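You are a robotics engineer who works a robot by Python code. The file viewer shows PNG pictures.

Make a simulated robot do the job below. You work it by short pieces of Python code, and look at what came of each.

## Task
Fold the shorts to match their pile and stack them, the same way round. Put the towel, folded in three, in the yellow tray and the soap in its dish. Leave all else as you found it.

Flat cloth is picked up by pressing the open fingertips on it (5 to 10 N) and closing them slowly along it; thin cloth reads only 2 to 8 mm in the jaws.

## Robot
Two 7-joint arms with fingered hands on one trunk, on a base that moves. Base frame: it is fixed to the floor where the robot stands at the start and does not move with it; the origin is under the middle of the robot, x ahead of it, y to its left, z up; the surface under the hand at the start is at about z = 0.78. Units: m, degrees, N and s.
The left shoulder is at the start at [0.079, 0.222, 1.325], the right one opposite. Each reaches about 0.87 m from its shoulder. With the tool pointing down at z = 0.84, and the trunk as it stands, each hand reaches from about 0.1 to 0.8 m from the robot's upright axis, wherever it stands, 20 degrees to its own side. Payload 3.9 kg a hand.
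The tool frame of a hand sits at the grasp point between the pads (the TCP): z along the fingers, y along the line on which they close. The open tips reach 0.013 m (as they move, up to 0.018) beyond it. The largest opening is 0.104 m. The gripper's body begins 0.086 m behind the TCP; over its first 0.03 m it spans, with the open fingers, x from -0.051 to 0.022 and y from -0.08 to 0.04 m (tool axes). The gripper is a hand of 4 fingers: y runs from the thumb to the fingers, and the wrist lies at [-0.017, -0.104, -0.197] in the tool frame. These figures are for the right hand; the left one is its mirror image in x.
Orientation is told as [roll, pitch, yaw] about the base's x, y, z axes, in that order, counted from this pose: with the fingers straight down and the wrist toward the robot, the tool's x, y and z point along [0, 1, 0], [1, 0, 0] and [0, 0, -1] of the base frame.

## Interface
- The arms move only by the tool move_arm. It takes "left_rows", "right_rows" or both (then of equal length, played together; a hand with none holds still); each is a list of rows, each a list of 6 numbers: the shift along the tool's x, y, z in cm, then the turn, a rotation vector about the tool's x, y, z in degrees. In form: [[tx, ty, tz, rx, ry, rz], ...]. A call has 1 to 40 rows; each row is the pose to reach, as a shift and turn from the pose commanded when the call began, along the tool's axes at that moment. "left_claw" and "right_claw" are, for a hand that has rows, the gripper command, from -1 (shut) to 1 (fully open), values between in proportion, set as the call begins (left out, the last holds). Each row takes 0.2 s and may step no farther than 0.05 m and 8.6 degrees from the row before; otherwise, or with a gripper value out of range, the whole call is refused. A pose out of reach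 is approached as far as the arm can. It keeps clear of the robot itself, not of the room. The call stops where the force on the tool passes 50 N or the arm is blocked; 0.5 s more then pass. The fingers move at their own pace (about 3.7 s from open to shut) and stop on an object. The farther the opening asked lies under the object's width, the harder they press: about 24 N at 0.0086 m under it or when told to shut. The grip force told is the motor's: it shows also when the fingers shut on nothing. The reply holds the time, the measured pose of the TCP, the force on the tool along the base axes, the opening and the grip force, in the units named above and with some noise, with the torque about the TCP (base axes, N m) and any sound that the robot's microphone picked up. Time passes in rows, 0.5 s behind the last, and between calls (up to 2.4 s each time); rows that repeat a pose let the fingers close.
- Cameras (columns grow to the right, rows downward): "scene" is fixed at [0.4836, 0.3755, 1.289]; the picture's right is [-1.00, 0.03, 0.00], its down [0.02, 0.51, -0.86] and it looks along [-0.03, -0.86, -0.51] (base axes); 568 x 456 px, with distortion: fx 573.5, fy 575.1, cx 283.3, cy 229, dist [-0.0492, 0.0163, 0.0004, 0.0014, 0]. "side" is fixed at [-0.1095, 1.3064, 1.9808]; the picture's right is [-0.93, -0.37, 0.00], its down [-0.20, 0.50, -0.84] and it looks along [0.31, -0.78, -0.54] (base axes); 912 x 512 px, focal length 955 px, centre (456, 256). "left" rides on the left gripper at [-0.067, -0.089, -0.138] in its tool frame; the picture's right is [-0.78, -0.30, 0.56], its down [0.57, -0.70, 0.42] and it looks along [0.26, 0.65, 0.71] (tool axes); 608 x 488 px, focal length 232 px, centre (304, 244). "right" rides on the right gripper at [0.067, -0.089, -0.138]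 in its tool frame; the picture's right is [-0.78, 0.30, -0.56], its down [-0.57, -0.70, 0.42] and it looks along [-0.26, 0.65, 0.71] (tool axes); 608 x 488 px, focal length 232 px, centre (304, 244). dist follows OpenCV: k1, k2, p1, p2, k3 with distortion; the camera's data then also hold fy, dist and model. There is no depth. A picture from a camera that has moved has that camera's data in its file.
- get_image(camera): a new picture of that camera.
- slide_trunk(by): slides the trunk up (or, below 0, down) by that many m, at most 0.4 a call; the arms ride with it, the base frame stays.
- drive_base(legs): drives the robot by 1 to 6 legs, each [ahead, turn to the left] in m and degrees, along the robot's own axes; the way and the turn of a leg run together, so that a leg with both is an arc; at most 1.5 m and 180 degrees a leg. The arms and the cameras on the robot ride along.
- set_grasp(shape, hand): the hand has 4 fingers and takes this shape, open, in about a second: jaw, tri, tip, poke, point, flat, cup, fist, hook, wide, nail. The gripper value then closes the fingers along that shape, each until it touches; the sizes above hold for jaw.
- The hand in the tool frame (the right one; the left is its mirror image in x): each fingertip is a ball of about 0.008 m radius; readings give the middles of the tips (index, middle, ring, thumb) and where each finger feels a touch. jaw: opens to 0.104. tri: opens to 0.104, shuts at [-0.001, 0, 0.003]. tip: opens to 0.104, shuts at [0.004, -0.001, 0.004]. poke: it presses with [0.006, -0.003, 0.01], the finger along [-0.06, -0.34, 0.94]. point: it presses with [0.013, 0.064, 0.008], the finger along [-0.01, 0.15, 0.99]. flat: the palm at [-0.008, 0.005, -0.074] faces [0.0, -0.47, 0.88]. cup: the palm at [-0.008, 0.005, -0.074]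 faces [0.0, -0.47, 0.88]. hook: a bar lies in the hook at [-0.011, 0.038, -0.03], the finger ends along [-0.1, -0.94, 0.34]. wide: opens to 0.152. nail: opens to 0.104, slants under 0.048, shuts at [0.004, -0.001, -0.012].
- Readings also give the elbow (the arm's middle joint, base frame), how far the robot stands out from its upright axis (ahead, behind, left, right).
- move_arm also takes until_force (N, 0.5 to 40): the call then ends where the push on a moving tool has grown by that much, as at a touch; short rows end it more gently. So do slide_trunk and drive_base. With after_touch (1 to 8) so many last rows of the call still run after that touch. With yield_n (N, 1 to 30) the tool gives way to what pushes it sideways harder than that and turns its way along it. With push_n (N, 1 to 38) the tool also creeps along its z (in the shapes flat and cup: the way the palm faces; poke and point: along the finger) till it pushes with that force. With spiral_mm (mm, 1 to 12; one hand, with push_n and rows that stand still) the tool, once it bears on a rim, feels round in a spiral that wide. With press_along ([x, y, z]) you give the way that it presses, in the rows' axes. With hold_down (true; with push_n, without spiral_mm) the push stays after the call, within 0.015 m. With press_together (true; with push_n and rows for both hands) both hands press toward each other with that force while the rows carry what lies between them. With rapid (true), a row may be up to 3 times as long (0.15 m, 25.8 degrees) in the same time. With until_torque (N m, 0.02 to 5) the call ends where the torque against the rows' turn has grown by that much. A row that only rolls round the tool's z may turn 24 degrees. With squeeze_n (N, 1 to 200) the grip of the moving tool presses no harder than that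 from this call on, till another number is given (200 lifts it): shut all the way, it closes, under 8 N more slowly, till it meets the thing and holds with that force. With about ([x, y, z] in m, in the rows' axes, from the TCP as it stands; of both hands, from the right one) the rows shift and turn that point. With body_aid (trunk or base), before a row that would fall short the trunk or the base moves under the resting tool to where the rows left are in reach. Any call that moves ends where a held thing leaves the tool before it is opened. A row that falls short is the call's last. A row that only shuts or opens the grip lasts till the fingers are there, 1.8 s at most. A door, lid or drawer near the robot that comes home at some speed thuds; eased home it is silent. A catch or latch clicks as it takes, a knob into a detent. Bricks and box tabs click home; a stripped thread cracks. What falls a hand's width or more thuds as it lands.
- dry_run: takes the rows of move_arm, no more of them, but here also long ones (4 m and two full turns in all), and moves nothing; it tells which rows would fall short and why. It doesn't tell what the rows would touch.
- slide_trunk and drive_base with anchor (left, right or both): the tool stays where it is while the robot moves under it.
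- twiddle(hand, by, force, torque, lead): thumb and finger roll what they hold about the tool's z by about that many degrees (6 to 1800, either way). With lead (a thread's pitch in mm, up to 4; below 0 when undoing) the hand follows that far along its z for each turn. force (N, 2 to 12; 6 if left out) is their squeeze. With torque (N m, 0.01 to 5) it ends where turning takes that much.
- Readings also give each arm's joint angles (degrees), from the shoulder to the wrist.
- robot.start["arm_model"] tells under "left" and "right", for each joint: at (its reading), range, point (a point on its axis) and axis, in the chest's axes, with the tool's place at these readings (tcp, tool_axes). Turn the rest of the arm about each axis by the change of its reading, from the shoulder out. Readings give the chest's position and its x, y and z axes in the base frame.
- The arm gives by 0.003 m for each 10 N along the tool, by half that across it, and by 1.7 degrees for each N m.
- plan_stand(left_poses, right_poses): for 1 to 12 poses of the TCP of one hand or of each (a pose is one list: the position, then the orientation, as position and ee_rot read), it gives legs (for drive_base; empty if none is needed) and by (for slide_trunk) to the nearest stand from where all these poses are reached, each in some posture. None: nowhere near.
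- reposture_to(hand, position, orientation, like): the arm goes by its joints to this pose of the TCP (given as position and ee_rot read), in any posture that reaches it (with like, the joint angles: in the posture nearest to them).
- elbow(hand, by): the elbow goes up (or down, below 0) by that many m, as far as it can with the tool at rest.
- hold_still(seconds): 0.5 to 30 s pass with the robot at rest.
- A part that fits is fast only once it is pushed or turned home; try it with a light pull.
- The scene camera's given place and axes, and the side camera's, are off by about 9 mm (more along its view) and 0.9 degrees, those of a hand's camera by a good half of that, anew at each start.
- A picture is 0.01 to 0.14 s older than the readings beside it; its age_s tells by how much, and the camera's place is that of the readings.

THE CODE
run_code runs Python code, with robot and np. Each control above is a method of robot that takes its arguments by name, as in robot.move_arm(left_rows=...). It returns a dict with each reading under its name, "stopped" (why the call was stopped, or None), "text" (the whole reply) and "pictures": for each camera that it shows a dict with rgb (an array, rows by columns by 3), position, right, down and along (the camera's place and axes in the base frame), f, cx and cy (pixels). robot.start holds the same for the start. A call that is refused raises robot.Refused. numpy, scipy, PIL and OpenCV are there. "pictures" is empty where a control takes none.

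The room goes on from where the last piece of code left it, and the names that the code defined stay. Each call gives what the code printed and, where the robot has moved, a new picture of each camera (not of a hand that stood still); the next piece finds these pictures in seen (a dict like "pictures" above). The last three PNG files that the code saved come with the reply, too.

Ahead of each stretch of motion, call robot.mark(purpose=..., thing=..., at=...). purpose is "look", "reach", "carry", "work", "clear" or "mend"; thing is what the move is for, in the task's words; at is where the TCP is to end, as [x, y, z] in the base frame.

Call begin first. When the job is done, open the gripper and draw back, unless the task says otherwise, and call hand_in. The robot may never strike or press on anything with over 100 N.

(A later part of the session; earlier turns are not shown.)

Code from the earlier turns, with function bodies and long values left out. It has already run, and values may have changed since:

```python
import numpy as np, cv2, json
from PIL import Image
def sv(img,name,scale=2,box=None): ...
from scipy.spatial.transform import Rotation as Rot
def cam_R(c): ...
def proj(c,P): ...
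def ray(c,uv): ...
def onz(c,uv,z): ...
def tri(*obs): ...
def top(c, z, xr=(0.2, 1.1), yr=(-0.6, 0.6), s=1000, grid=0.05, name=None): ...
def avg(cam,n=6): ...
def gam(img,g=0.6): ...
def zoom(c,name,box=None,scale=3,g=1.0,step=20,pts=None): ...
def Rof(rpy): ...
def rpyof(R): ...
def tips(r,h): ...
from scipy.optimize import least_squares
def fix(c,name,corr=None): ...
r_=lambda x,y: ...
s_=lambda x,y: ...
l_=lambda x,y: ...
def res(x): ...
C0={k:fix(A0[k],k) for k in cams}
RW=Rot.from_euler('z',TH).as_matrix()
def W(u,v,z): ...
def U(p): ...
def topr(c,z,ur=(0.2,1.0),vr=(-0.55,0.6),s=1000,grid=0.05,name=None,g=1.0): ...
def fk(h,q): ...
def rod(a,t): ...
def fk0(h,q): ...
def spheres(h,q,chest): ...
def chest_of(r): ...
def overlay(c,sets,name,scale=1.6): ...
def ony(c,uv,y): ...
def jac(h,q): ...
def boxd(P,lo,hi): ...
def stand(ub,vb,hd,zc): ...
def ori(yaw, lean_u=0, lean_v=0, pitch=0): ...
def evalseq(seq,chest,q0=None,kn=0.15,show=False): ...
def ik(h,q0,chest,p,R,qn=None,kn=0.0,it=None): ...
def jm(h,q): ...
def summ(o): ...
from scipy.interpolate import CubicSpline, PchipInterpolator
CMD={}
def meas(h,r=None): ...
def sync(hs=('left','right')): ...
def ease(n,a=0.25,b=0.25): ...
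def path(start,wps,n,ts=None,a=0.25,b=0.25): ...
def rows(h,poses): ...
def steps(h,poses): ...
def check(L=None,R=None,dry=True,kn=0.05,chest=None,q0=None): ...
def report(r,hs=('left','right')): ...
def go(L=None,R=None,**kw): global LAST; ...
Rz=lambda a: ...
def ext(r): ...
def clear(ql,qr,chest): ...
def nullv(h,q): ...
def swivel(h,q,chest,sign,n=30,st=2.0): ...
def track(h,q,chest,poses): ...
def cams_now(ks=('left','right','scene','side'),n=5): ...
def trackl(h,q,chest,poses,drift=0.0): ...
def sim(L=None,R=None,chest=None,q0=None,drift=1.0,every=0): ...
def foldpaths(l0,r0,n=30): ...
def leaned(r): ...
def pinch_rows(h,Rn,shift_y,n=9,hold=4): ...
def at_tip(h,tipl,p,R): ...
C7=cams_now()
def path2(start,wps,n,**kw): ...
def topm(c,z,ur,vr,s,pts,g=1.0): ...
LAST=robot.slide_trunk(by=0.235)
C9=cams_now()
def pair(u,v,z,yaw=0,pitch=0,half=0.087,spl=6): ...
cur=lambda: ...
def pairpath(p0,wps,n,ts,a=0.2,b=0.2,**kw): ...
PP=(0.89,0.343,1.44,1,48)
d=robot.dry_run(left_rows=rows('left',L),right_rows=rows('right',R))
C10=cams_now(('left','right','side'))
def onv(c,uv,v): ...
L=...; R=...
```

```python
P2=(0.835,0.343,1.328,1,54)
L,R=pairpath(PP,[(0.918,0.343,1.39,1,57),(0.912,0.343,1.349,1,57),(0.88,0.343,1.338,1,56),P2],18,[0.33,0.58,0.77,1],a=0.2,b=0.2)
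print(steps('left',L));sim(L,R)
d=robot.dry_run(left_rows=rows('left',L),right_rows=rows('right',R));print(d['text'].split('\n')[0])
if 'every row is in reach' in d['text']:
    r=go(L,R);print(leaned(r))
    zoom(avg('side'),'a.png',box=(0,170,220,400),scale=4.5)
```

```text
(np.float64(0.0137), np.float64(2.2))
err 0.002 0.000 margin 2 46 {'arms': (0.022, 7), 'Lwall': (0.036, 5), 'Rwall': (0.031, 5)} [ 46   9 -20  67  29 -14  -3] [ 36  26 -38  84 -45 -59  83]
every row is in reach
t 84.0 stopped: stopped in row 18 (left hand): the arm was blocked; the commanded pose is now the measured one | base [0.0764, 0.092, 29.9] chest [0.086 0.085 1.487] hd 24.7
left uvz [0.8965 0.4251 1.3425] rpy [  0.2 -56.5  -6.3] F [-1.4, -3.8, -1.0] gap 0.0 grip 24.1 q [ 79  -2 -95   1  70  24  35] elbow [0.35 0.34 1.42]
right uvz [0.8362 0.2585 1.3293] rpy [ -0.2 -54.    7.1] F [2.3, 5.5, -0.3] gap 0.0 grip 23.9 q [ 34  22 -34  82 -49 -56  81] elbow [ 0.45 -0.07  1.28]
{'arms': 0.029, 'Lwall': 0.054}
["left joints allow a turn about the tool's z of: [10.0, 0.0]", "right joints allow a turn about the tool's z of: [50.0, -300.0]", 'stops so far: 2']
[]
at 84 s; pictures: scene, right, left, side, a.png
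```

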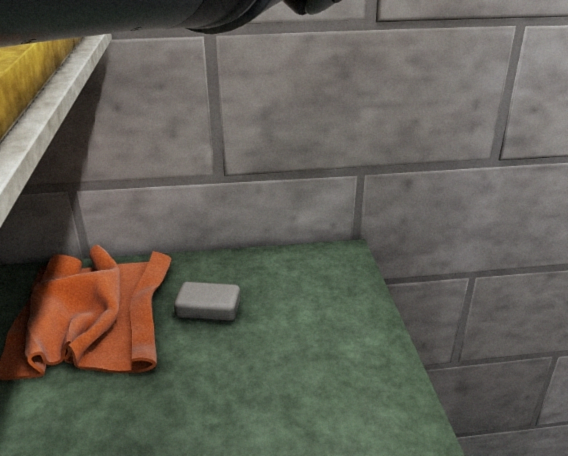

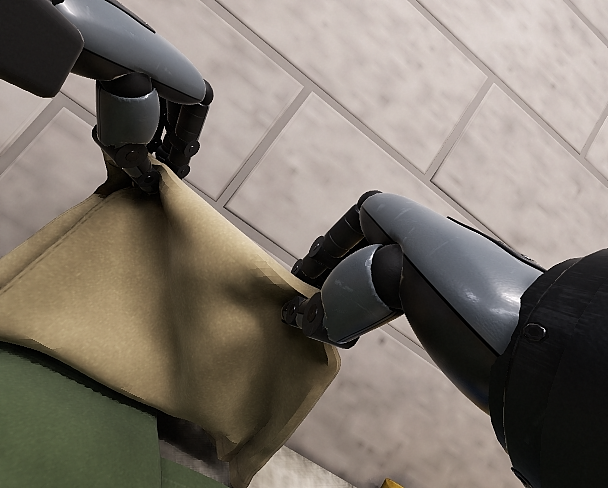

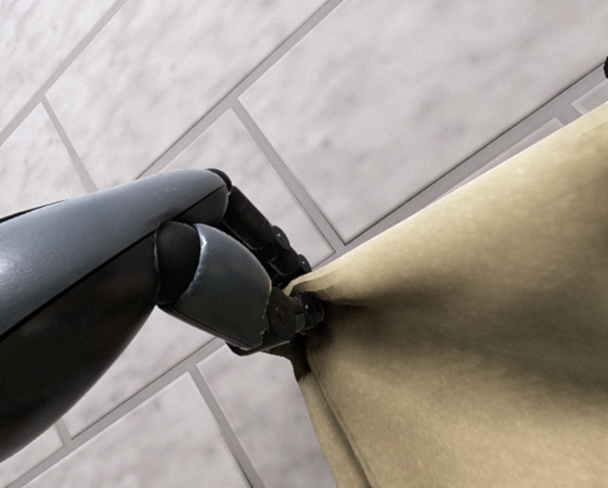

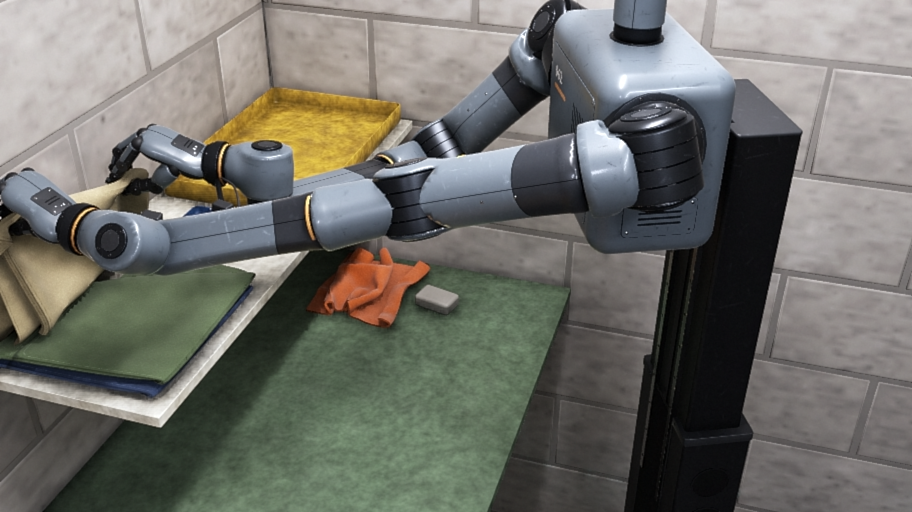

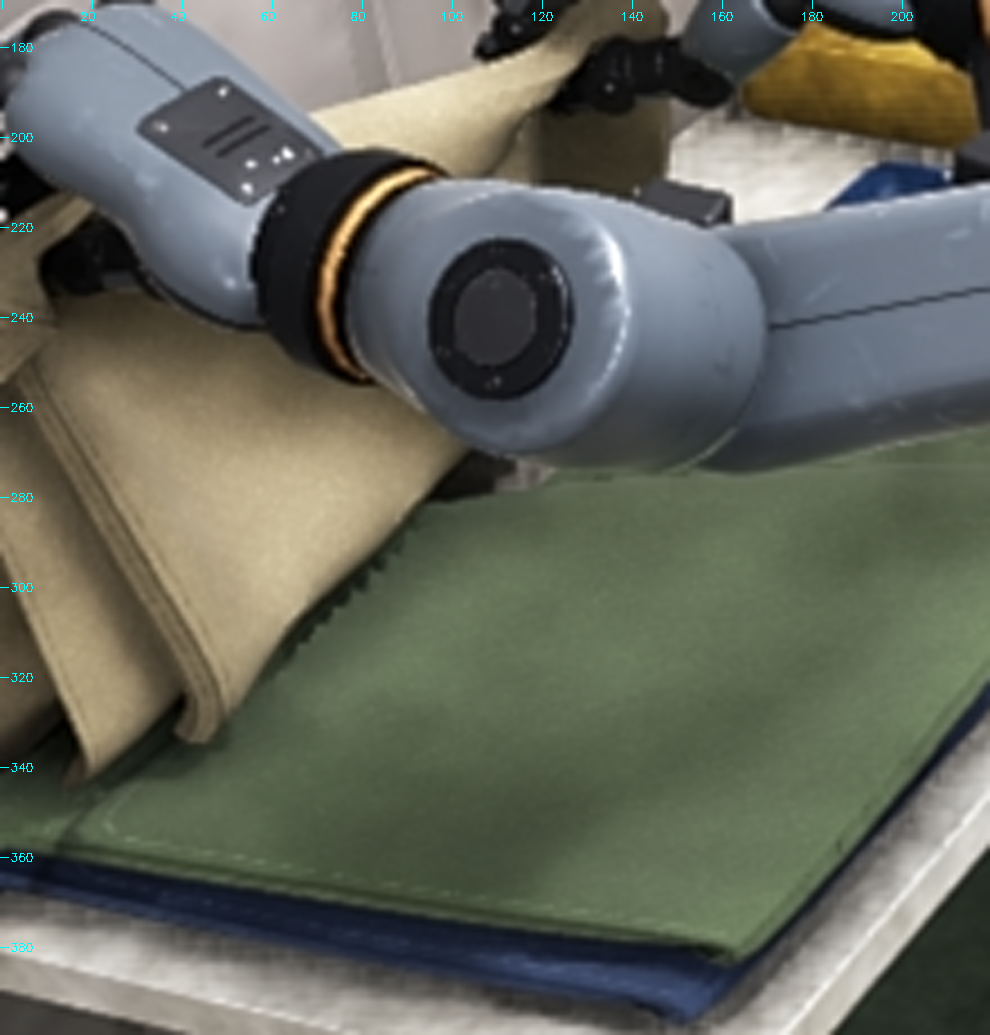

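```python
ch=chest_of(LAST);q0=np.array(LAST['left_joint angles']);print(q0)
tl=pair(*P2)[0]
L=path(CMD['left'],[tl],8)
print(robot.dry_run(left_rows=rows('left',L))['text'].split('\n')[0])
qa,e=ik('left',[60,5,-75,60,50,10,40],ch,*tl);print(qa.round(),e)
cands=[qa]+swivel('left',qa,ch,1,40,3)[2::3]+swivel('left',qa,ch,-1,40,3)[2::3]
pr=CMD['right'][0]
for q in cands:
    Pq=np.array([spheres('left',q0+(q-q0)*t,ch)[1] for t in np.linspace(0,1,21)]);Pu=U(Pq)
    lin=Pq[0]+np.linspace(0,1,21)[:,None]*(Pq[-1]-Pq[0]);dr=np.linalg.norm(Pq-pr,axis=1)
    print(q.round().astype(int),'dev %.3f'%np.linalg.norm(Pq-lin,axis=1).max(),'dist %.3f %.3f..%.3f'%(dr[0],dr.min(),dr.max()),'u<=%.3f z %.3f..%.3f'%(Pu[:,0].max(),Pu[:,2].min(),Pu[:,2].max()),'arms %.3f'%min(clear(q0+(q-q0)*t,LAST['right_joint angles'],ch)['arms'] for t in(0.25,0.5,0.75,1)))
```

```text
[ 78.7  -1.5 -94.7   1.2  70.4  24.4  35.4]
left hand would fall short: row 1, 2, 3, 4, 5, 6, 7, 8 (row 1: joint 4 at its end (1 is at the shoulder); short by 0.004 m and 0.0 degrees; another posture of the arm reaches the last pose; with body_aid the robot looks for a place from which the rows are in reach)
[ 48.  14. -30.  62.  11.  -6.  24.] 5.4467130586258216e-05
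[ 48  14 -30  62  11  -6  24] dev 0.158 dist 0.178 0.121..0.178 u<=0.896 z 1.206..1.344 arms 0.007
[ 48  15 -32  61   6  -5  31] dev 0.154 dist 0.178 0.123..0.178 u<=0.896 z 1.208..1.344 arms 0.007
[ 48  15 -33  60   0  -4  38] dev 0.151 dist 0.178 0.125..0.178 u<=0.896 z 1.210..1.344 arms 0.007
[ 49  16 -33  59  -5  -3  44] dev 0.148 dist 0.178 0.126..0.178 u<=0.896 z 1.212..1.344 arms 0.007
[ 49  16 -34  57 -11  -1  51] dev 0.146 dist 0.178 0.127..0.178 u<=0.896 z 1.214..1.344 arms 0.007
[ 49  16 -33  56 -18   0  57] dev 0.144 dist 0.178 0.126..0.178 u<=0.896 z 1.216..1.344 arms 0.006
[ 49  16 -33  55 -24   1  63] dev 0.143 dist 0.178 0.126..0.178 u<=0.896 z 1.218..1.344 arms 0.005
[ 49  15 -32  54 -31   2  69] dev 0.142 dist 0.178 0.124..0.178 u<=0.896 z 1.220..1.344 arms 0.003
[ 49  15 -30  53 -38   3  74] dev 0.142 dist 0.178 0.121..0.178 u<=0.896 z 1.222..1.344 arms 0.001
[ 49  14 -28  51 -44   5  79] dev 0.143 dist 0.178 0.117..0.178 u<=0.896 z 1.224..1.344 arms -0.002
[ 49  13 -25  51 -51   6  84] dev 0.145 dist 0.178 0.111..0.178 u<=0.896 z 1.227..1.344 arms -0.006
[ 48  12 -22  50 -58   8  88] dev 0.147 dist 0.178 0.104..0.178 u<=0.896 z 1.230..1.344 arms -0.010
[ 48  10 -18  49 -65  10  91] dev 0.152 dist 0.178 0.094..0.178 u<=0.896 z 1.233..1.344 arms -0.015
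[ 48   8 -14  49 -72  12  93] dev 0.157 dist 0.178 0.083..0.178 u<=0.896 z 1.237..1.344 arms -0.021
[ 47  13 -29  63  17  -8  17] dev 0.162 dist 0.178 0.118..0.178 u<=0.896 z 1.204..1.344 arms 0.003
[ 47  12 -26  64  21  -9  10] dev 0.167 dist 0.178 0.114..0.178 u<=0.896 z 1.202..1.344 arms -0.005
[ 46  10 -24  65  26 -11   3] dev 0.173 dist 0.178 0.109..0.178 u<=0.896 z 1.200..1.344 arms -0.014
[ 46   9 -21  66  29 -13  -4] dev 0.180 dist 0.178 0.104..0.178 u<=0.896 z 1.199..1.344 arms -0.023
[ 46   6 -17  66  33 -15 -11] dev 0.187 dist 0.178 0.097..0.178 u<=0.896 z 1.197..1.344 arms -0.032
[ 45   4 -13  67  35 -17 -17] dev 0.195 dist 0.178 0.088..0.178 u<=0.896 z 1.196..1.344 arms -0.041
[ 45   1  -8  67  37 -20 -24] dev 0.204 dist 0.178 0.079..0.178 u<=0.896 z 1.196..1.344 arms -0.047
[ 45  -2  -3  67  38 -22 -30] dev 0.214 dist 0.178 0.069..0.178 u<=0.896 z 1.198..1.344 arms -0.047
[ 46  -6   2  68  38 -25 -36] dev 0.223 dist 0.178 0.058..0.178 u<=0.896 z 1.201..1.344 arms -0.050
[ 47  -9   8  68  38 -27 -42] dev 0.232 dist 0.178 0.048..0.178 u<=0.896 z 1.205..1.344 arms -0.051
[ 48 -12  13  68  37 -30 -47] dev 0.240 dist 0.178 0.041..0.178 u<=0.896 z 1.212..1.344 arms -0.048
[ 49 -16  19  68  36 -32 -52] dev 0.248 dist 0.178 0.040..0.178 u<=0.896 z 1.219..1.344 arms -0.058
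[ 52 -19  26  67  35 -34 -56] dev 0.254 dist 0.178 0.046..0.178 u<=0.896 z 1.227..1.352 arms -0.072
at 84 s; pictures: scene, side
```

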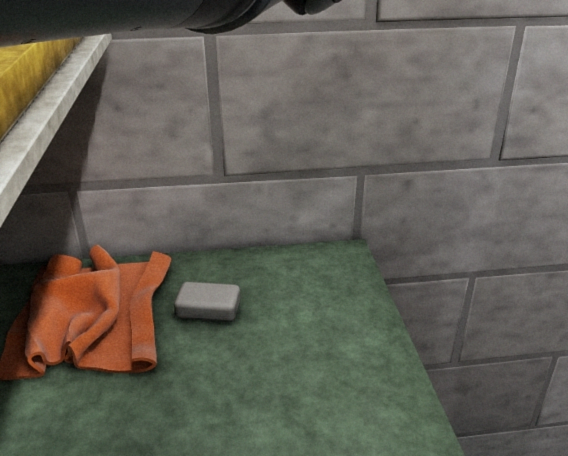

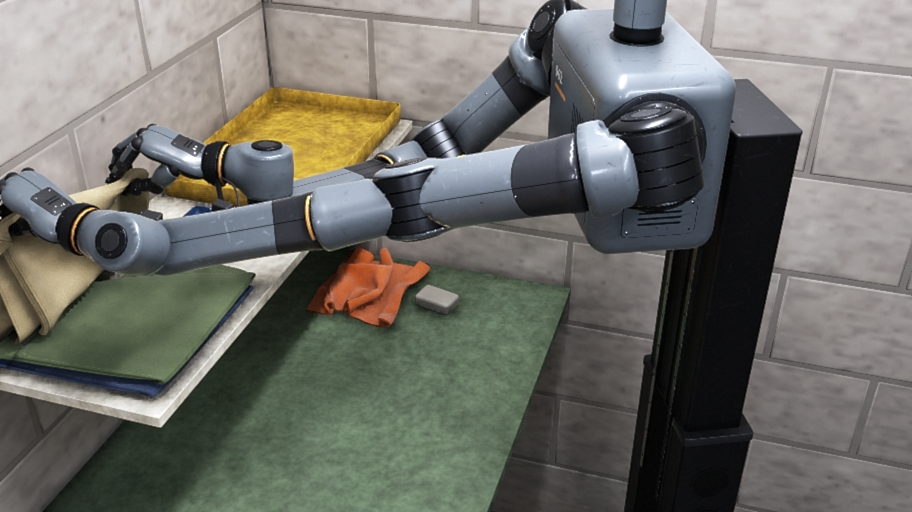

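```python
def selfmotion(h,q,chest,sgn,n=60,st=3.0):
    q=np.array(q,float);p,R,_=fk0(h,q);out=[];prev=nullv(h,q)*sgn
    for i in range(n):
        v=nullv(h,q);v=v if v@prev>0 else -v;prev=v;q=q+v*st
        for k in range(4):
            pp,RR,J=jac(h,q);e=np.r_[p-pp,0.2*Rot.from_matrix(R@RR.T).as_rotvec()];q=q+np.degrees(np.linalg.pinv(J)@e)
        out.append(q.copy())
    return out
print('now',U(spheres('left',q0,ch)[0][4]).round(3))
for sg in(1,-1):
    print(sg)
    for q in selfmotion('left',q0,ch,sg,90)[::5]: print(q.round().astype(int),U(spheres('left',q,ch)[0][4]).round(3),'sv %.4f'%np.linalg.svd(jac('left',q)[2])[1][-1])
```

```text
now [0.352 0.344 1.416]
1
[ 79  -1 -93   1  68  24  35] [0.352 0.344 1.417] sv 0.0292
[ 79  -1 -82   1  58  24  35] [0.354 0.343 1.421] sv 0.0293
[ 78  -1 -71   1  47  24  36] [0.355 0.344 1.425] sv 0.0292
[ 78  -1 -61   1  36  24  36] [0.356 0.345 1.428] sv 0.0284
[ 78  -1 -50   2  26  24  36] [0.356 0.347 1.431] sv 0.0266
[ 78  -1 -40   2  15  24  36] [0.357 0.35  1.434] sv 0.0230
[ 77  -1 -30   2   4  24  36] [0.357 0.353 1.436] sv 0.0180
[ 77  -2 -19   3  -7  23  37] [0.356 0.357 1.436] sv 0.0120
[ 76  -2 -10   5 -18  23  38] [0.355 0.361 1.432] sv 0.0044
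[ 73  -1 -14  10 -17  20  40] [0.349 0.367 1.417] sv 0.0073
[ 71   1 -23  15  -7  18  39] [0.345 0.374 1.407] sv 0.0140
[ 69   3 -31  20   4  15  35] [0.34  0.383 1.4  ] sv 0.0192
[ 68   5 -37  24  15  13  30] [0.337 0.392 1.397] sv 0.0219
[ 68   7 -41  28  27  11  23] [0.334 0.401 1.395] sv 0.0220
[ 68   9 -44  32  38   9  14] [0.331 0.409 1.396] sv 0.0204
[ 68  11 -45  35  49   7   5] [0.329 0.416 1.397] sv 0.0177
[ 68  12 -47  37  60   6  -4] [0.328 0.422 1.4  ] sv 0.0143
[ 69  14 -48  39  72   6 -14] [0.328 0.428 1.405] sv 0.0104
-1
[ 79  -2 -97   1  73  24  35] [0.352 0.344 1.416] sv 0.0291
[  79   -2 -107    1   83   25   35] [0.351 0.346 1.412] sv 0.0289
[  79   -2 -118    1   94   25   35] [0.349 0.348 1.409] sv 0.0286
[  79   -2 -129    1  104   25   35] [0.348 0.351 1.406] sv 0.0284
[  79   -2 -139    1  115   25   35] [0.347 0.354 1.404] sv 0.0281
[  79   -2 -150    1  126   25   35] [0.346 0.358 1.403] sv 0.0278
[  79   -2 -160    1  136   25   36] [0.345 0.362 1.403] sv 0.0272
[  79   -2 -171    2  147   25   36] [0.345 0.366 1.403] sv 0.0262
[  80   -2 -182    2  157   25   36] [0.345 0.369 1.404] sv 0.0244
[  80   -2 -192    2  168   26   36] [0.345 0.373 1.406] sv 0.0216
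[  80   -3 -203    2  178   26   37] [0.345 0.375 1.409] sv 0.0176
[  80   -3 -214    3  189   26   37] [0.346 0.377 1.412] sv 0.0126
[  80   -4 -225    4  199   27   38] [0.347 0.376 1.416] sv 0.0066
[  82   -6 -228    9  201   29   40] [0.351 0.365 1.422] sv 0.0048
[  84   -7 -218   14  192   31   40] [0.355 0.356 1.43 ] sv 0.0116
[  87   -7 -207   18  184   33   38] [0.358 0.35  1.44 ] sv 0.0167
[  90   -5 -195   21  176   34   35] [0.36  0.349 1.451] sv 0.0209
[  92   -4 -184   23  168   35   31] [0.362 0.35  1.463] sv 0.0244
at 84 s; pictures: none, as the robot has not moved
```

```python
res_=[]
for ut,zt in[(0.8965,1.3425),(0.89,1.341),(0.88,1.339),(0.865,1.336)]:
    tgt=(W(ut,0.425,zt),CMD['left'][1])
    qs=trackl('left',[68,5,-37,24,15,13,30],ch,path(CMD['left'],[tgt],8))[-1][0]
    for q in selfmotion('left',qs,ch,1,24)[::2]+selfmotion('left',qs,ch,-1,24)[::2]:
        if q[3]<24 or jm('left',q)<8: continue
        Pq=np.array([spheres('left',q0+(q-q0)*t,ch)[1] for t in np.linspace(0,1,15)]);Pu=U(Pq)
        lin=Pq[0]+np.linspace(0,1,15)[:,None]*(Pq[-1]-Pq[0]);dr=np.linalg.norm(Pq-pr,axis=1)
        res_.append((ut,np.linalg.norm(Pq-lin,axis=1).max(),q.round(1),dr.min(),dr.max(),Pu[7].round(3),Pu[:,0].max()))
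for ut in(0.8965,0.89,0.88,0.865):
    for x in sorted([x for x in res_ if x[0]==ut],key=lambda x:x[1])[:3]: print(x[0],'dev %.3f'%x[1],x[2],'dist %.3f..%.3f'%(x[3],x[4]),x[5],'umax %.3f'%x[6])
```

```text
0.8965 dev 0.055 [ 68.4   5.6 -38.1  24.6  17.4  12.7  28.9] dist 0.154..0.178 [0.894 0.399 1.294] umax 0.897
0.8965 dev 0.057 [ 68.2   6.4 -39.9  26.3  21.9  11.8  26. ] dist 0.155..0.178 [0.894 0.4   1.292] umax 0.897
0.8965 dev 0.058 [ 68.1   7.2 -41.4  28.   26.5  11.   23. ] dist 0.156..0.178 [0.894 0.401 1.29 ] umax 0.897
0.89 dev 0.071 [ 65.3   3.4 -24.9  24.9  -8.5  13.6  41. ] dist 0.136..0.178 [0.891 0.379 1.288] umax 0.896
0.89 dev 0.072 [ 65.1   4.2 -27.5  26.2  -3.9  12.8  38.9] dist 0.138..0.178 [0.891 0.381 1.286] umax 0.896
0.89 dev 0.073 [ 64.9   4.9 -29.9  27.6   0.8  11.9  36.6] dist 0.140..0.178 [0.89  0.382 1.283] umax 0.896
0.88 dev 0.095 [ 60.7   4.8 -23.7  32.2 -15.7  11.2  46.1] dist 0.123..0.178 [0.885 0.362 1.271] umax 0.896
0.88 dev 0.095 [ 60.8   4.  -21.3  31.2 -20.4  12.1  48.4] dist 0.121..0.178 [0.885 0.36  1.273] umax 0.896
0.88 dev 0.095 [ 60.6   5.6 -26.   33.3 -11.   10.3  43.6] dist 0.126..0.178 [0.885 0.364 1.268] umax 0.896
0.865 dev 0.118 [ 55.6   8.3 -27.6  42.3 -12.9   7.   46.2] dist 0.119..0.178 [0.877 0.351 1.248] umax 0.896
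0.865 dev 0.118 [ 55.6   7.7 -26.1  41.3 -17.5   7.9  49.4] dist 0.117..0.178 [0.877 0.348 1.25 ] umax 0.896
0.865 dev 0.119 [ 55.6   8.9 -28.9  43.3  -8.3   6.2  42.9] dist 0.121..0.178 [0.877 0.353 1.246] umax 0.896
at 84 s; pictures: none, as the robot has not moved
```

```python
p0_,R0_=spheres('left',q0,ch)[1:]
def cost(q,goal):
    r=[]
    for t in(0.25,0.5,0.75,1.0):
        _,p,Rm=spheres('left',q0+(q-q0)*t,ch);d=U(p-(p0_+(goal-p0_)*t))
        r+=list(d*[60,200,150]*(1.5 if t==1 else 1))
    e=U(Rot.from_matrix(Rm@R0_.T).as_rotvec());r+=list(np.degrees(e)*[0.25,0.06,0.2])
    r+=[max(0,45-q[3])*0.5]+list((q-q0)*0.002);return np.array(r)
outs=[]
for g in[(0.875,0.428,1.338),(0.85,0.43,1.332)]:
  for seed in([79,15,-95,45,70,5,35],[79,20,-110,45,100,10,20],[70,20,-80,45,40,5,50]):
    s=least_squares(cost,seed,args=(W(*g),));q=s.x
    Pq=np.array([spheres('left',q0+(q-q0)*t,ch)[1] for t in np.linspace(0,1,9)]);Rm=spheres('left',q,ch)[2]
    print(g,round(s.cost,2),q.round(1),'rpy',rpyof(RW.T@Rm).round(1),'sv %.3f'%np.linalg.svd(jac('left',q)[2])[1][-1]);outs.append(q)
  print(U(Pq).round(3)[::2].tolist(),np.linalg.norm(Pq-pr,axis=1).round(3))
```

```text
(0.875, 0.428, 1.338) 1.84 [ 86.2  25.7 -96.9  45.   64.9   2.7  44.6] rpy [ -3.7 -37.1  -7.3] sv 0.013
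(0.875, 0.428, 1.338) 1.84 [ 86.2  25.7 -96.9  45.   64.9   2.7  44.6] rpy [ -3.7 -37.1  -7.3] sv 0.013
(0.875, 0.428, 1.338) 1.84 [ 86.2  25.7 -96.9  45.   64.9   2.7  44.6] rpy [ -3.7 -37.1  -7.3] sv 0.013
[[0.896, 0.426, 1.344], [0.902, 0.426, 1.341], [0.9, 0.426, 1.34], [0.891, 0.427, 1.339], [0.874, 0.428, 1.338]] [0.178 0.179 0.18  0.18  0.18  0.179 0.178 0.176 0.174]
(0.85, 0.43, 1.332) 3.32 [ 87.1  33.2 -97.9  56.2  59.9  -0.5  50.6] rpy [ -4.6 -33.   -7.7] sv 0.017
(0.85, 0.43, 1.332) 3.32 [ 87.1  33.2 -97.9  56.2  59.9  -0.5  50.6] rpy [ -4.6 -33.   -7.7] sv 0.017
(0.85, 0.43, 1.332) 3.32 [ 87.1  33.2 -97.9  56.2  59.9  -0.5  50.6] rpy [ -4.6 -33.   -7.7] sv 0.017
[[0.896, 0.426, 1.344], [0.901, 0.426, 1.339], [0.894, 0.427, 1.336], [0.876, 0.429, 1.334], [0.847, 0.431, 1.333]] [0.178 0.179 0.18  0.179 0.178 0.177 0.175 0.173 0.172]
at 84 s; pictures: none, as the robot has not moved
```

```python
qg=outs[-1];_,pg,Rg=spheres('left',qg,ch)
off=np.array(LAST['left_position'])-p0_;print(off.round(4),U(pg+off).round(3),rpyof(Rg).round(1))
print([round(clear(q0+(qg-q0)*t,LAST['right_joint angles'],ch)['arms'],3) for t in(0,.25,.5,.75,1)],[round(clear(q0+(qg-q0)*t,LAST['right_joint angles'],ch)['Lwall'],3) for t in(0,.25,.5,.75,1)])
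robot.mark(purpose='mend',thing='shorts',at=(pg+off).tolist())
try:
    LAST=robot.reposture_to(hand='left',position=(pg+off).round(4).tolist(),orientation=rpyof(Rg).round(2).tolist(),like=qg.round(1).tolist());sync();report(LAST);print(leaned(LAST))
    zoom(avg('side'),'a.png',box=(0,170,220,400),scale=4.5)
except robot.Refused as e: print('refused',e)
```

```text
[ 0.0001 -0.0005 -0.0011] [0.847 0.43  1.332] [ -4.6 -33.   -2.6]
[0.029, 0.04, 0.051, 0.06, 0.062] [0.054, 0.043, 0.043, 0.054, 0.077]
t 86.1 stopped: None | base [0.0764, 0.092, 29.9] chest [0.086 0.085 1.488] hd 24.7
left uvz [0.848  0.4299 1.3315] rpy [ -4.6 -33.1  -7.7] F [0.8, -0.2, -1.5] gap 0.0 grip 24.5 q [ 87  33 -97  56  62  -1  48] elbow [0.31 0.49 1.5 ]
right uvz [0.8364 0.2577 1.3291] rpy [ -0.3 -54.    7.3] F [0.3, 2.0, -0.5] gap 0.0 grip 23.6 q [ 34  22 -34  82 -49 -56  81] elbow [ 0.45 -0.07  1.28]
{}
['stops so far: 2']
[]
at 86 s; pictures: scene, left, side, a.png
```

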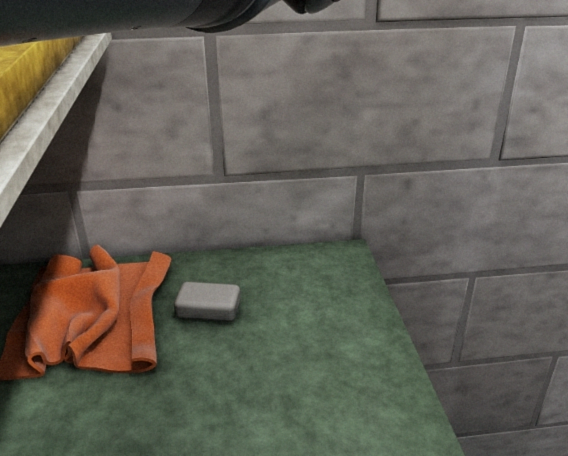

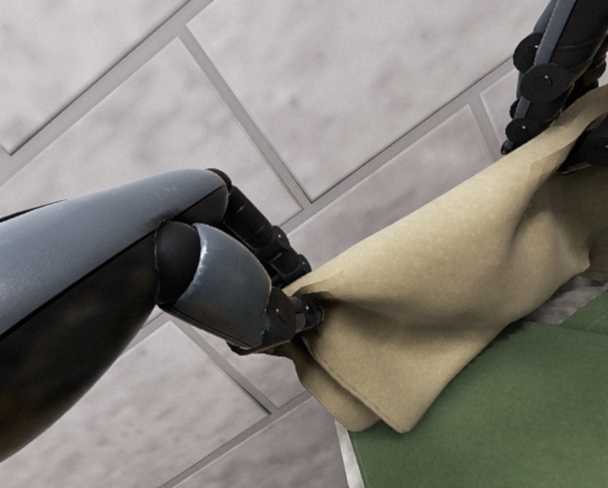

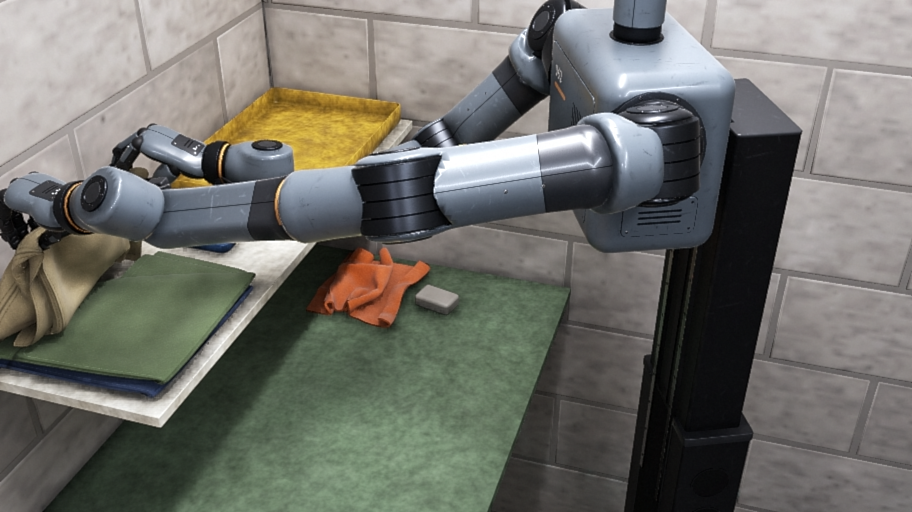

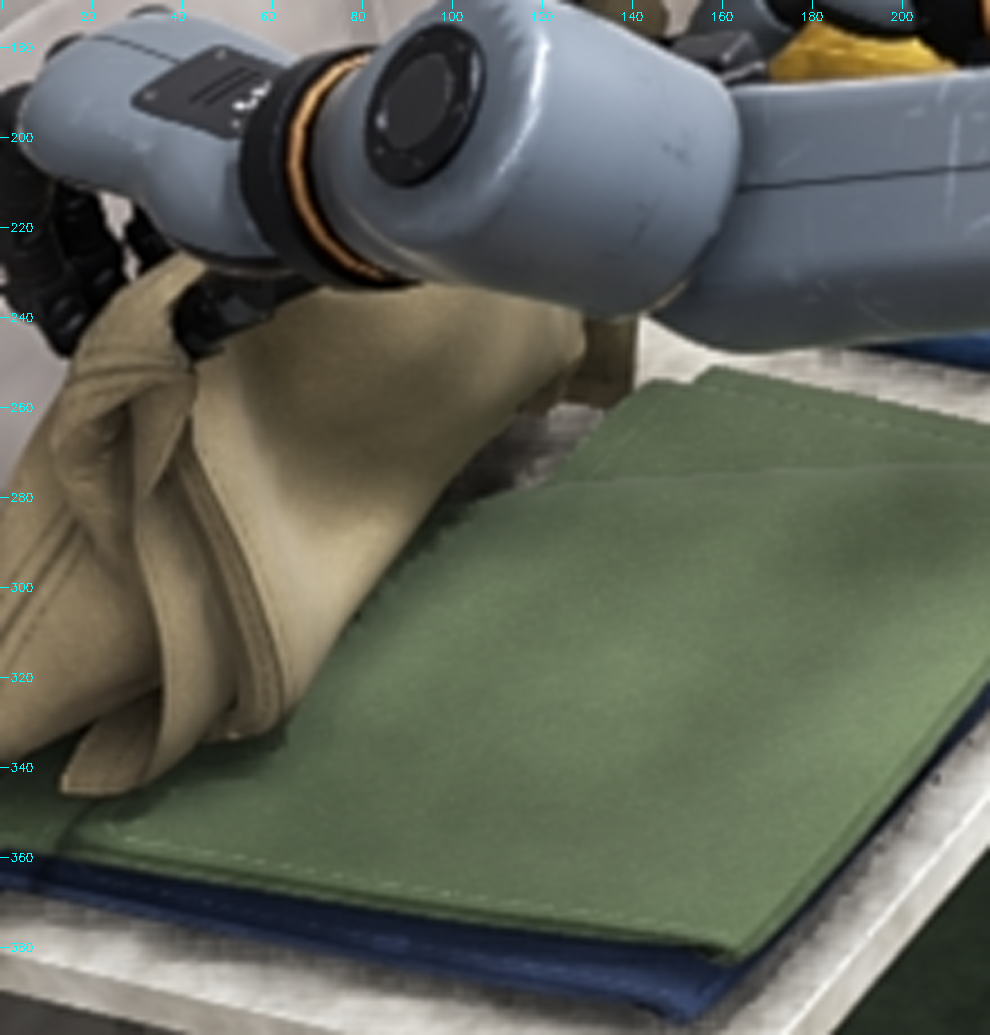

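```python
wp=[pair(0.785,0.344,1.303,1,46),pair(0.725,0.344,1.25,1,49),pair(0.688,0.344,1.204,1,50)]
wp[0]=(wp[0][0],pair(0.785,0.344,1.303,1,52)[1]);wp[0]=(pair(0.787,0.344,1.303,1,41)[0],wp[0][1])
L,R=path2(cur(),wp,20,ts=[0.32,0.68,1],a=0.2,b=0.35)
print(steps('left',L),np.round([np.linalg.norm(a[0]-b[0]) for a,b in zip(L,R)],3)[::3]);sim(L,R,every=5)
d=robot.dry_run(left_rows=rows('left',L),right_rows=rows('right',R));print(d['text'].split('\n')[0])
if 'every row is in reach' in d['text']:
    robot.mark(purpose='carry',thing='shorts',at=R[-1][0].tolist())
    r=go(L,R);print(leaned(r))
    zoom(avg('side'),'a.png',box=(0,220,280,430),scale=4.5)
```

```text
(np.float64(0.0148), np.float64(2.2)) [0.173 0.173 0.174 0.174 0.174 0.174 0.174]
0 [ 84  34 -92  57  58  -3  47] [ 34  22 -35  83 -49 -56  81] e 0.000 0.000 {}
5 [ 54  35 -55  75  11 -17  55] [ 29  22 -38  89 -49 -61  81] e 0.000 0.000 {'arms': 0.031}
10 [ 32  29 -39  83 -12 -10  54] [ 23  22 -43  94 -52 -66  83] e 0.000 0.000 {'arms': 0.023}
15 [ 21  25 -33  85 -19  -4  51] [ 19  22 -48  94 -57 -69  89] e 0.000 0.000 {'arms': 0.023}
err 0.000 0.000 margin 43 44 {'arms': (0.023, 11), 'Lshelf': (0.052, 19), 'Rshelf': (0.051, 19)} [ 18  23 -31  85 -20  -2  50] [ 19  23 -51  93 -59 -70  92]
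every row is in reach
t 91.1 stopped: None | base [0.0764, 0.092, 29.9] chest [0.086 0.085 1.487] hd 24.7
left uvz [0.6856 0.4311 1.204 ] rpy [  0.  -49.9  -4.9] F [1.5, 0.5, 0.2] gap 0.0 grip 24.1 q [ 18  24 -31  86 -18  -3  47] elbow [0.12 0.45 1.24]
right uvz [0.6898 0.2564 1.2037] rpy [  0.  -49.6   7.2] F [1.0, 1.5, -0.1] gap 0.0 grip 24.4 q [ 15  19 -46  93 -63 -66  89] elbow [ 0.36 -0.11  1.22]
{'arms': 0.024, 'Lshelf': 0.053, 'Rshelf': 0.051}
["left joints allow a turn about the tool's z of: [310.0, -30.0]", "right joints allow a turn about the tool's z of: [50.0, -330.0]", 'stops so far: 2']
[]
at 91 s; pictures: scene, right, left, side, a.png
```

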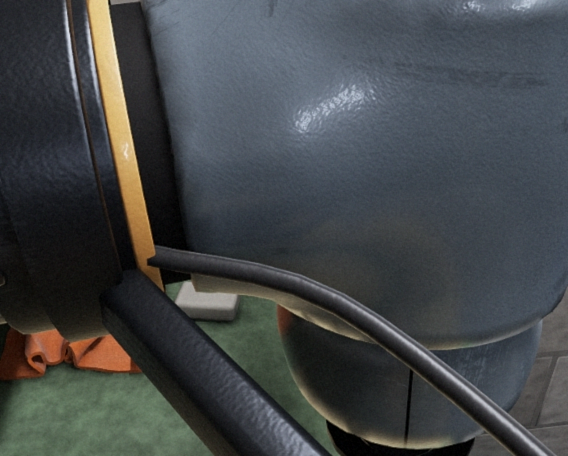

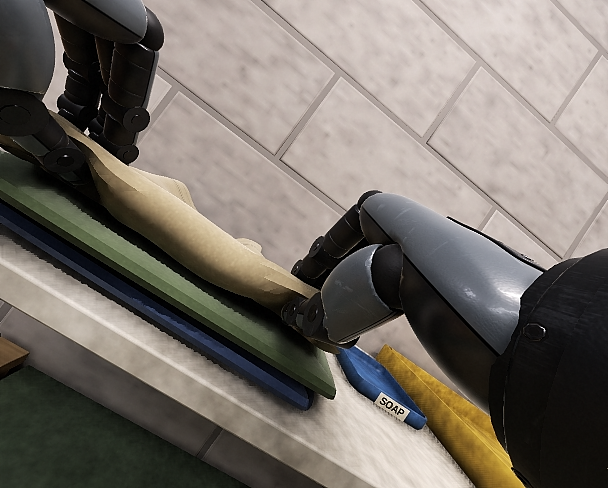

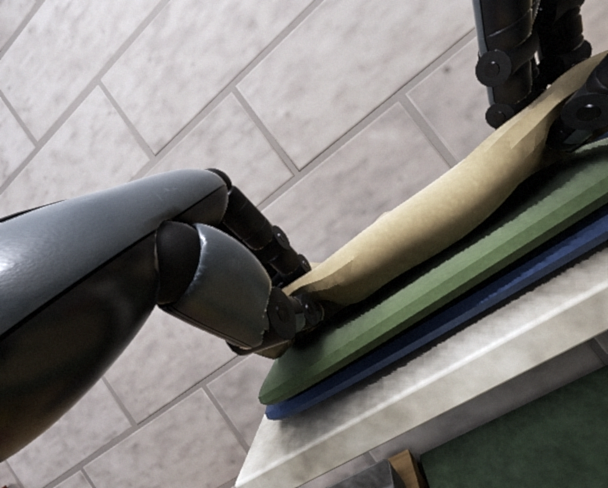

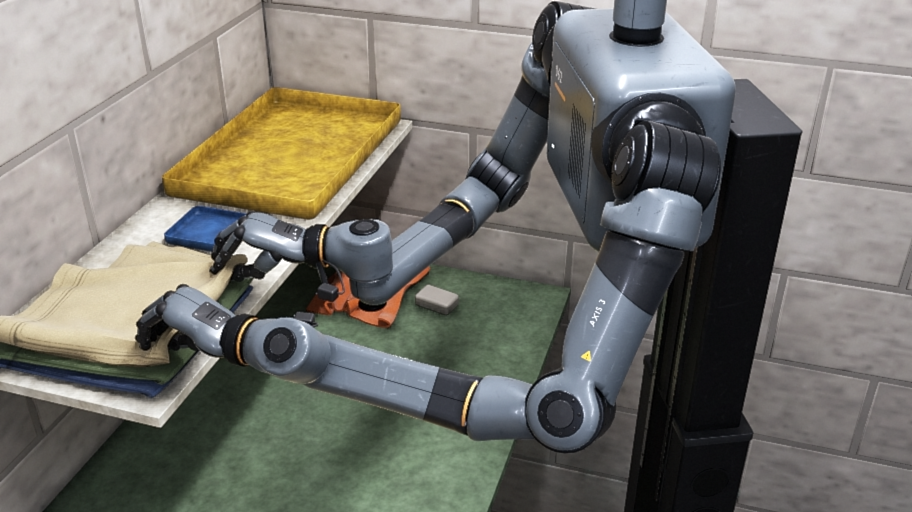

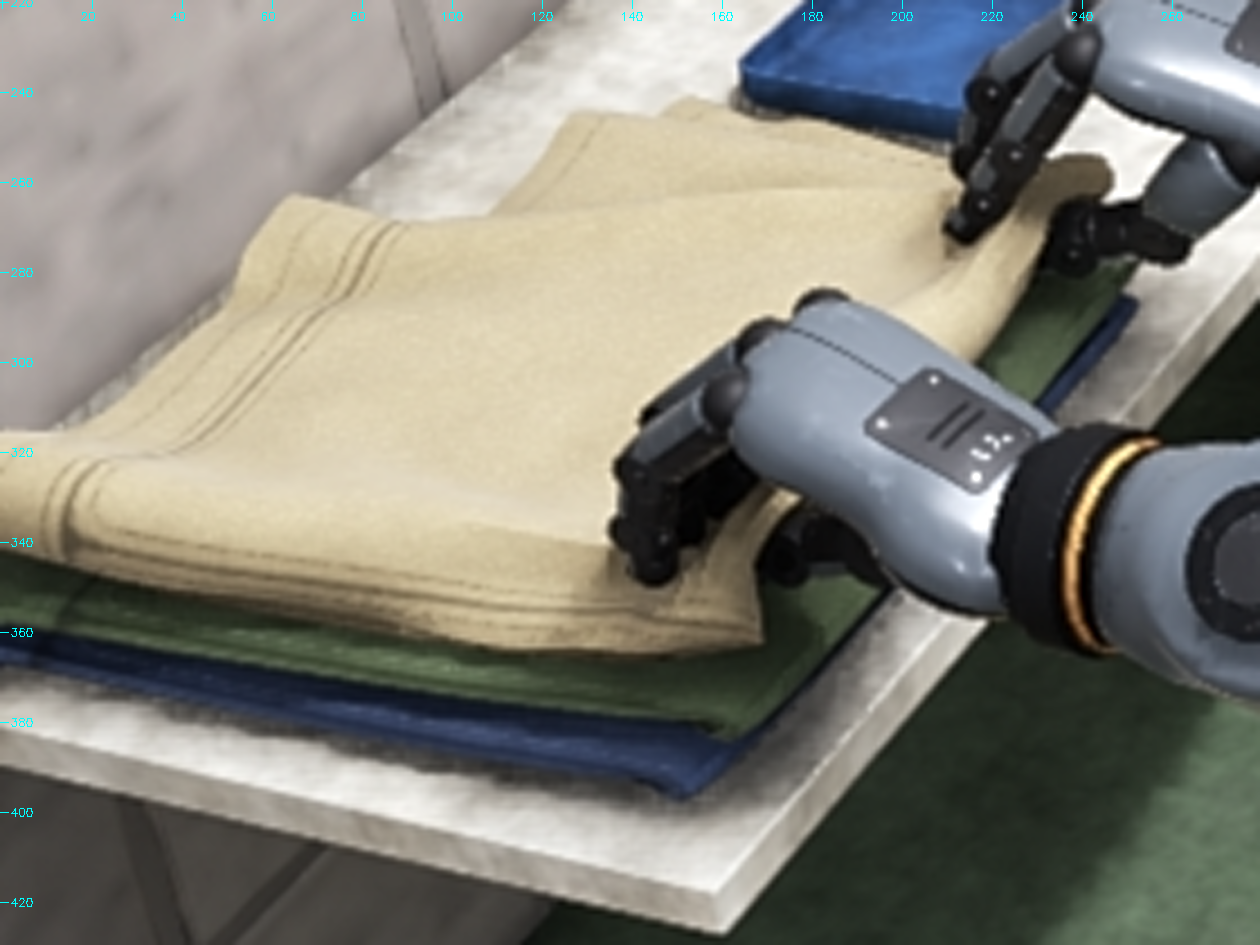

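```python
C11=cams_now(('left','right','side'))
a=topr(C0['side'],1.17,ur=(0.6,0.98),vr=(0.12,0.58),s=1400);b=topr(C11['side'],1.187,ur=(0.6,0.98),vr=(0.12,0.58),s=1400)
Image.fromarray(np.hstack([a,b])).save('a.png')
print(U(tips(LAST,'left')).round(3),U(tips(LAST,'right')).round(3))
print('pile front-right corner',U(tri((C0['side'],(254.5,273)),(C11['right'],(335,396)))[0]).round(3),'front-left',U(tri((C0['side'],(162.5,380)),(C11['left'],(259,399)))[0]).round(3))
```

```text
[[0.689 0.423 1.203]
 [0.693 0.441 1.202]
 [0.689 0.46  1.205]
 [0.678 0.432 1.188]] [[0.696 0.264 1.205]
 [0.699 0.247 1.204]
 [0.695 0.226 1.204]
 [0.682 0.254 1.19 ]]
pile front-right corner [0.67  0.201 1.16 ] front-left [0.66  0.484 1.167]
at 91 s; pictures: a.png
```

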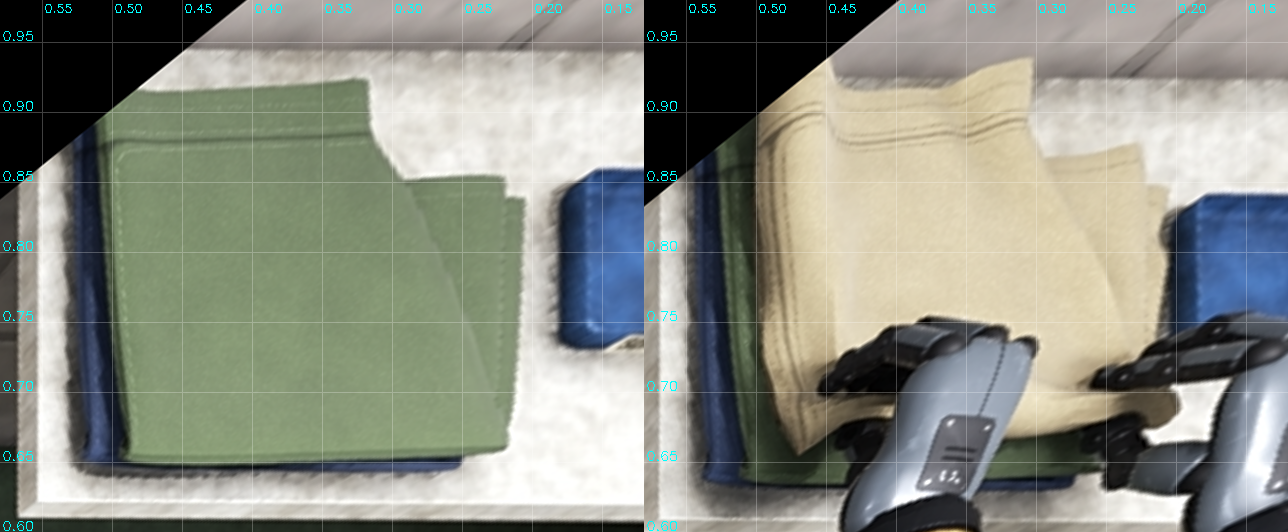

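```python
Pa=(0.688,0.344,1.204,1,50)
La,Ra=pairpath(Pa,[(0.686,0.344,1.226,1,50)],11,[1],a=0.1,b=0.05)
keep=dict(CMD);CMD['left'],CMD['right']=La[-1],Ra[-1]
Lb,Rb=path2(cur(),[pair(0.63,0.344,1.228,1,49,half=0.089),pair(0.545,0.30,1.20,3,30,half=0.11)],13,ts=[0.4,1],a=0.25,b=0.35);CMD.update(keep)
L,R=La+Lb,Ra+Rb
print(steps('left',L));sim(L,R)
d=robot.dry_run(left_rows=rows('left',L),right_rows=rows('right',R));print(d['text'].split('\n')[0])
if 'every row is in reach' in d['text']:
    robot.mark(purpose='clear',thing='shorts',at=R[-1][0].tolist())
    r=go(L,R,left_claw=0.35,right_claw=0.35);print(leaned(r))
    C12=cams_now(('side',))
    zoom(C12['side'],'a.png',box=(0,220,280,430),scale=4.5)
    zoom(C9['scene'],'b.png',box=(0,235,190,390),scale=6.5,g=0.8,step=10)
    zoom(C7['right'],'c.png',box=(0,220,400,488),scale=3,g=0.7)
```

```text
(np.float64(0.0161), np.float64(3.8))
err 0.000 0.000 margin 21 19 {'arms': (0.023, 1), 'Lshelf': (0.053, 0), 'Rshelf': (0.052, 0)} [ 11  56 -44 123  -5 -32  57] [  0  27 -54 125 -48 -82  73]
every row is in reach
t 97.0 stopped: None | base [0.0764, 0.092, 29.9] chest [0.085 0.085 1.487] hd 24.7
left uvz [0.5382 0.4107 1.2005] rpy [  0.1 -30.1  -3.1] F [0.5, 0.4, 0.1] gap 0.0688 grip 0.0 q [ 10  55 -43 123  -5 -32  56] elbow [0.02 0.55 1.31]
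right uvz [0.5512 0.1909 1.199 ] rpy [  0.  -29.9   9. ] F [0.4, 1.1, 0.1] gap 0.0681 grip 0.1 q [ -5  21 -50 124 -52 -78  68] elbow [ 0.27 -0.17  1.21]
{}
["left joints allow a turn about the tool's z of: [270.0, -60.0]", "right joints allow a turn about the tool's z of: [50.0, -350.0]", 'stops so far: 2']
[]
at 97 s; pictures: scene, right, left, side, a.png, b.png, c.png
```

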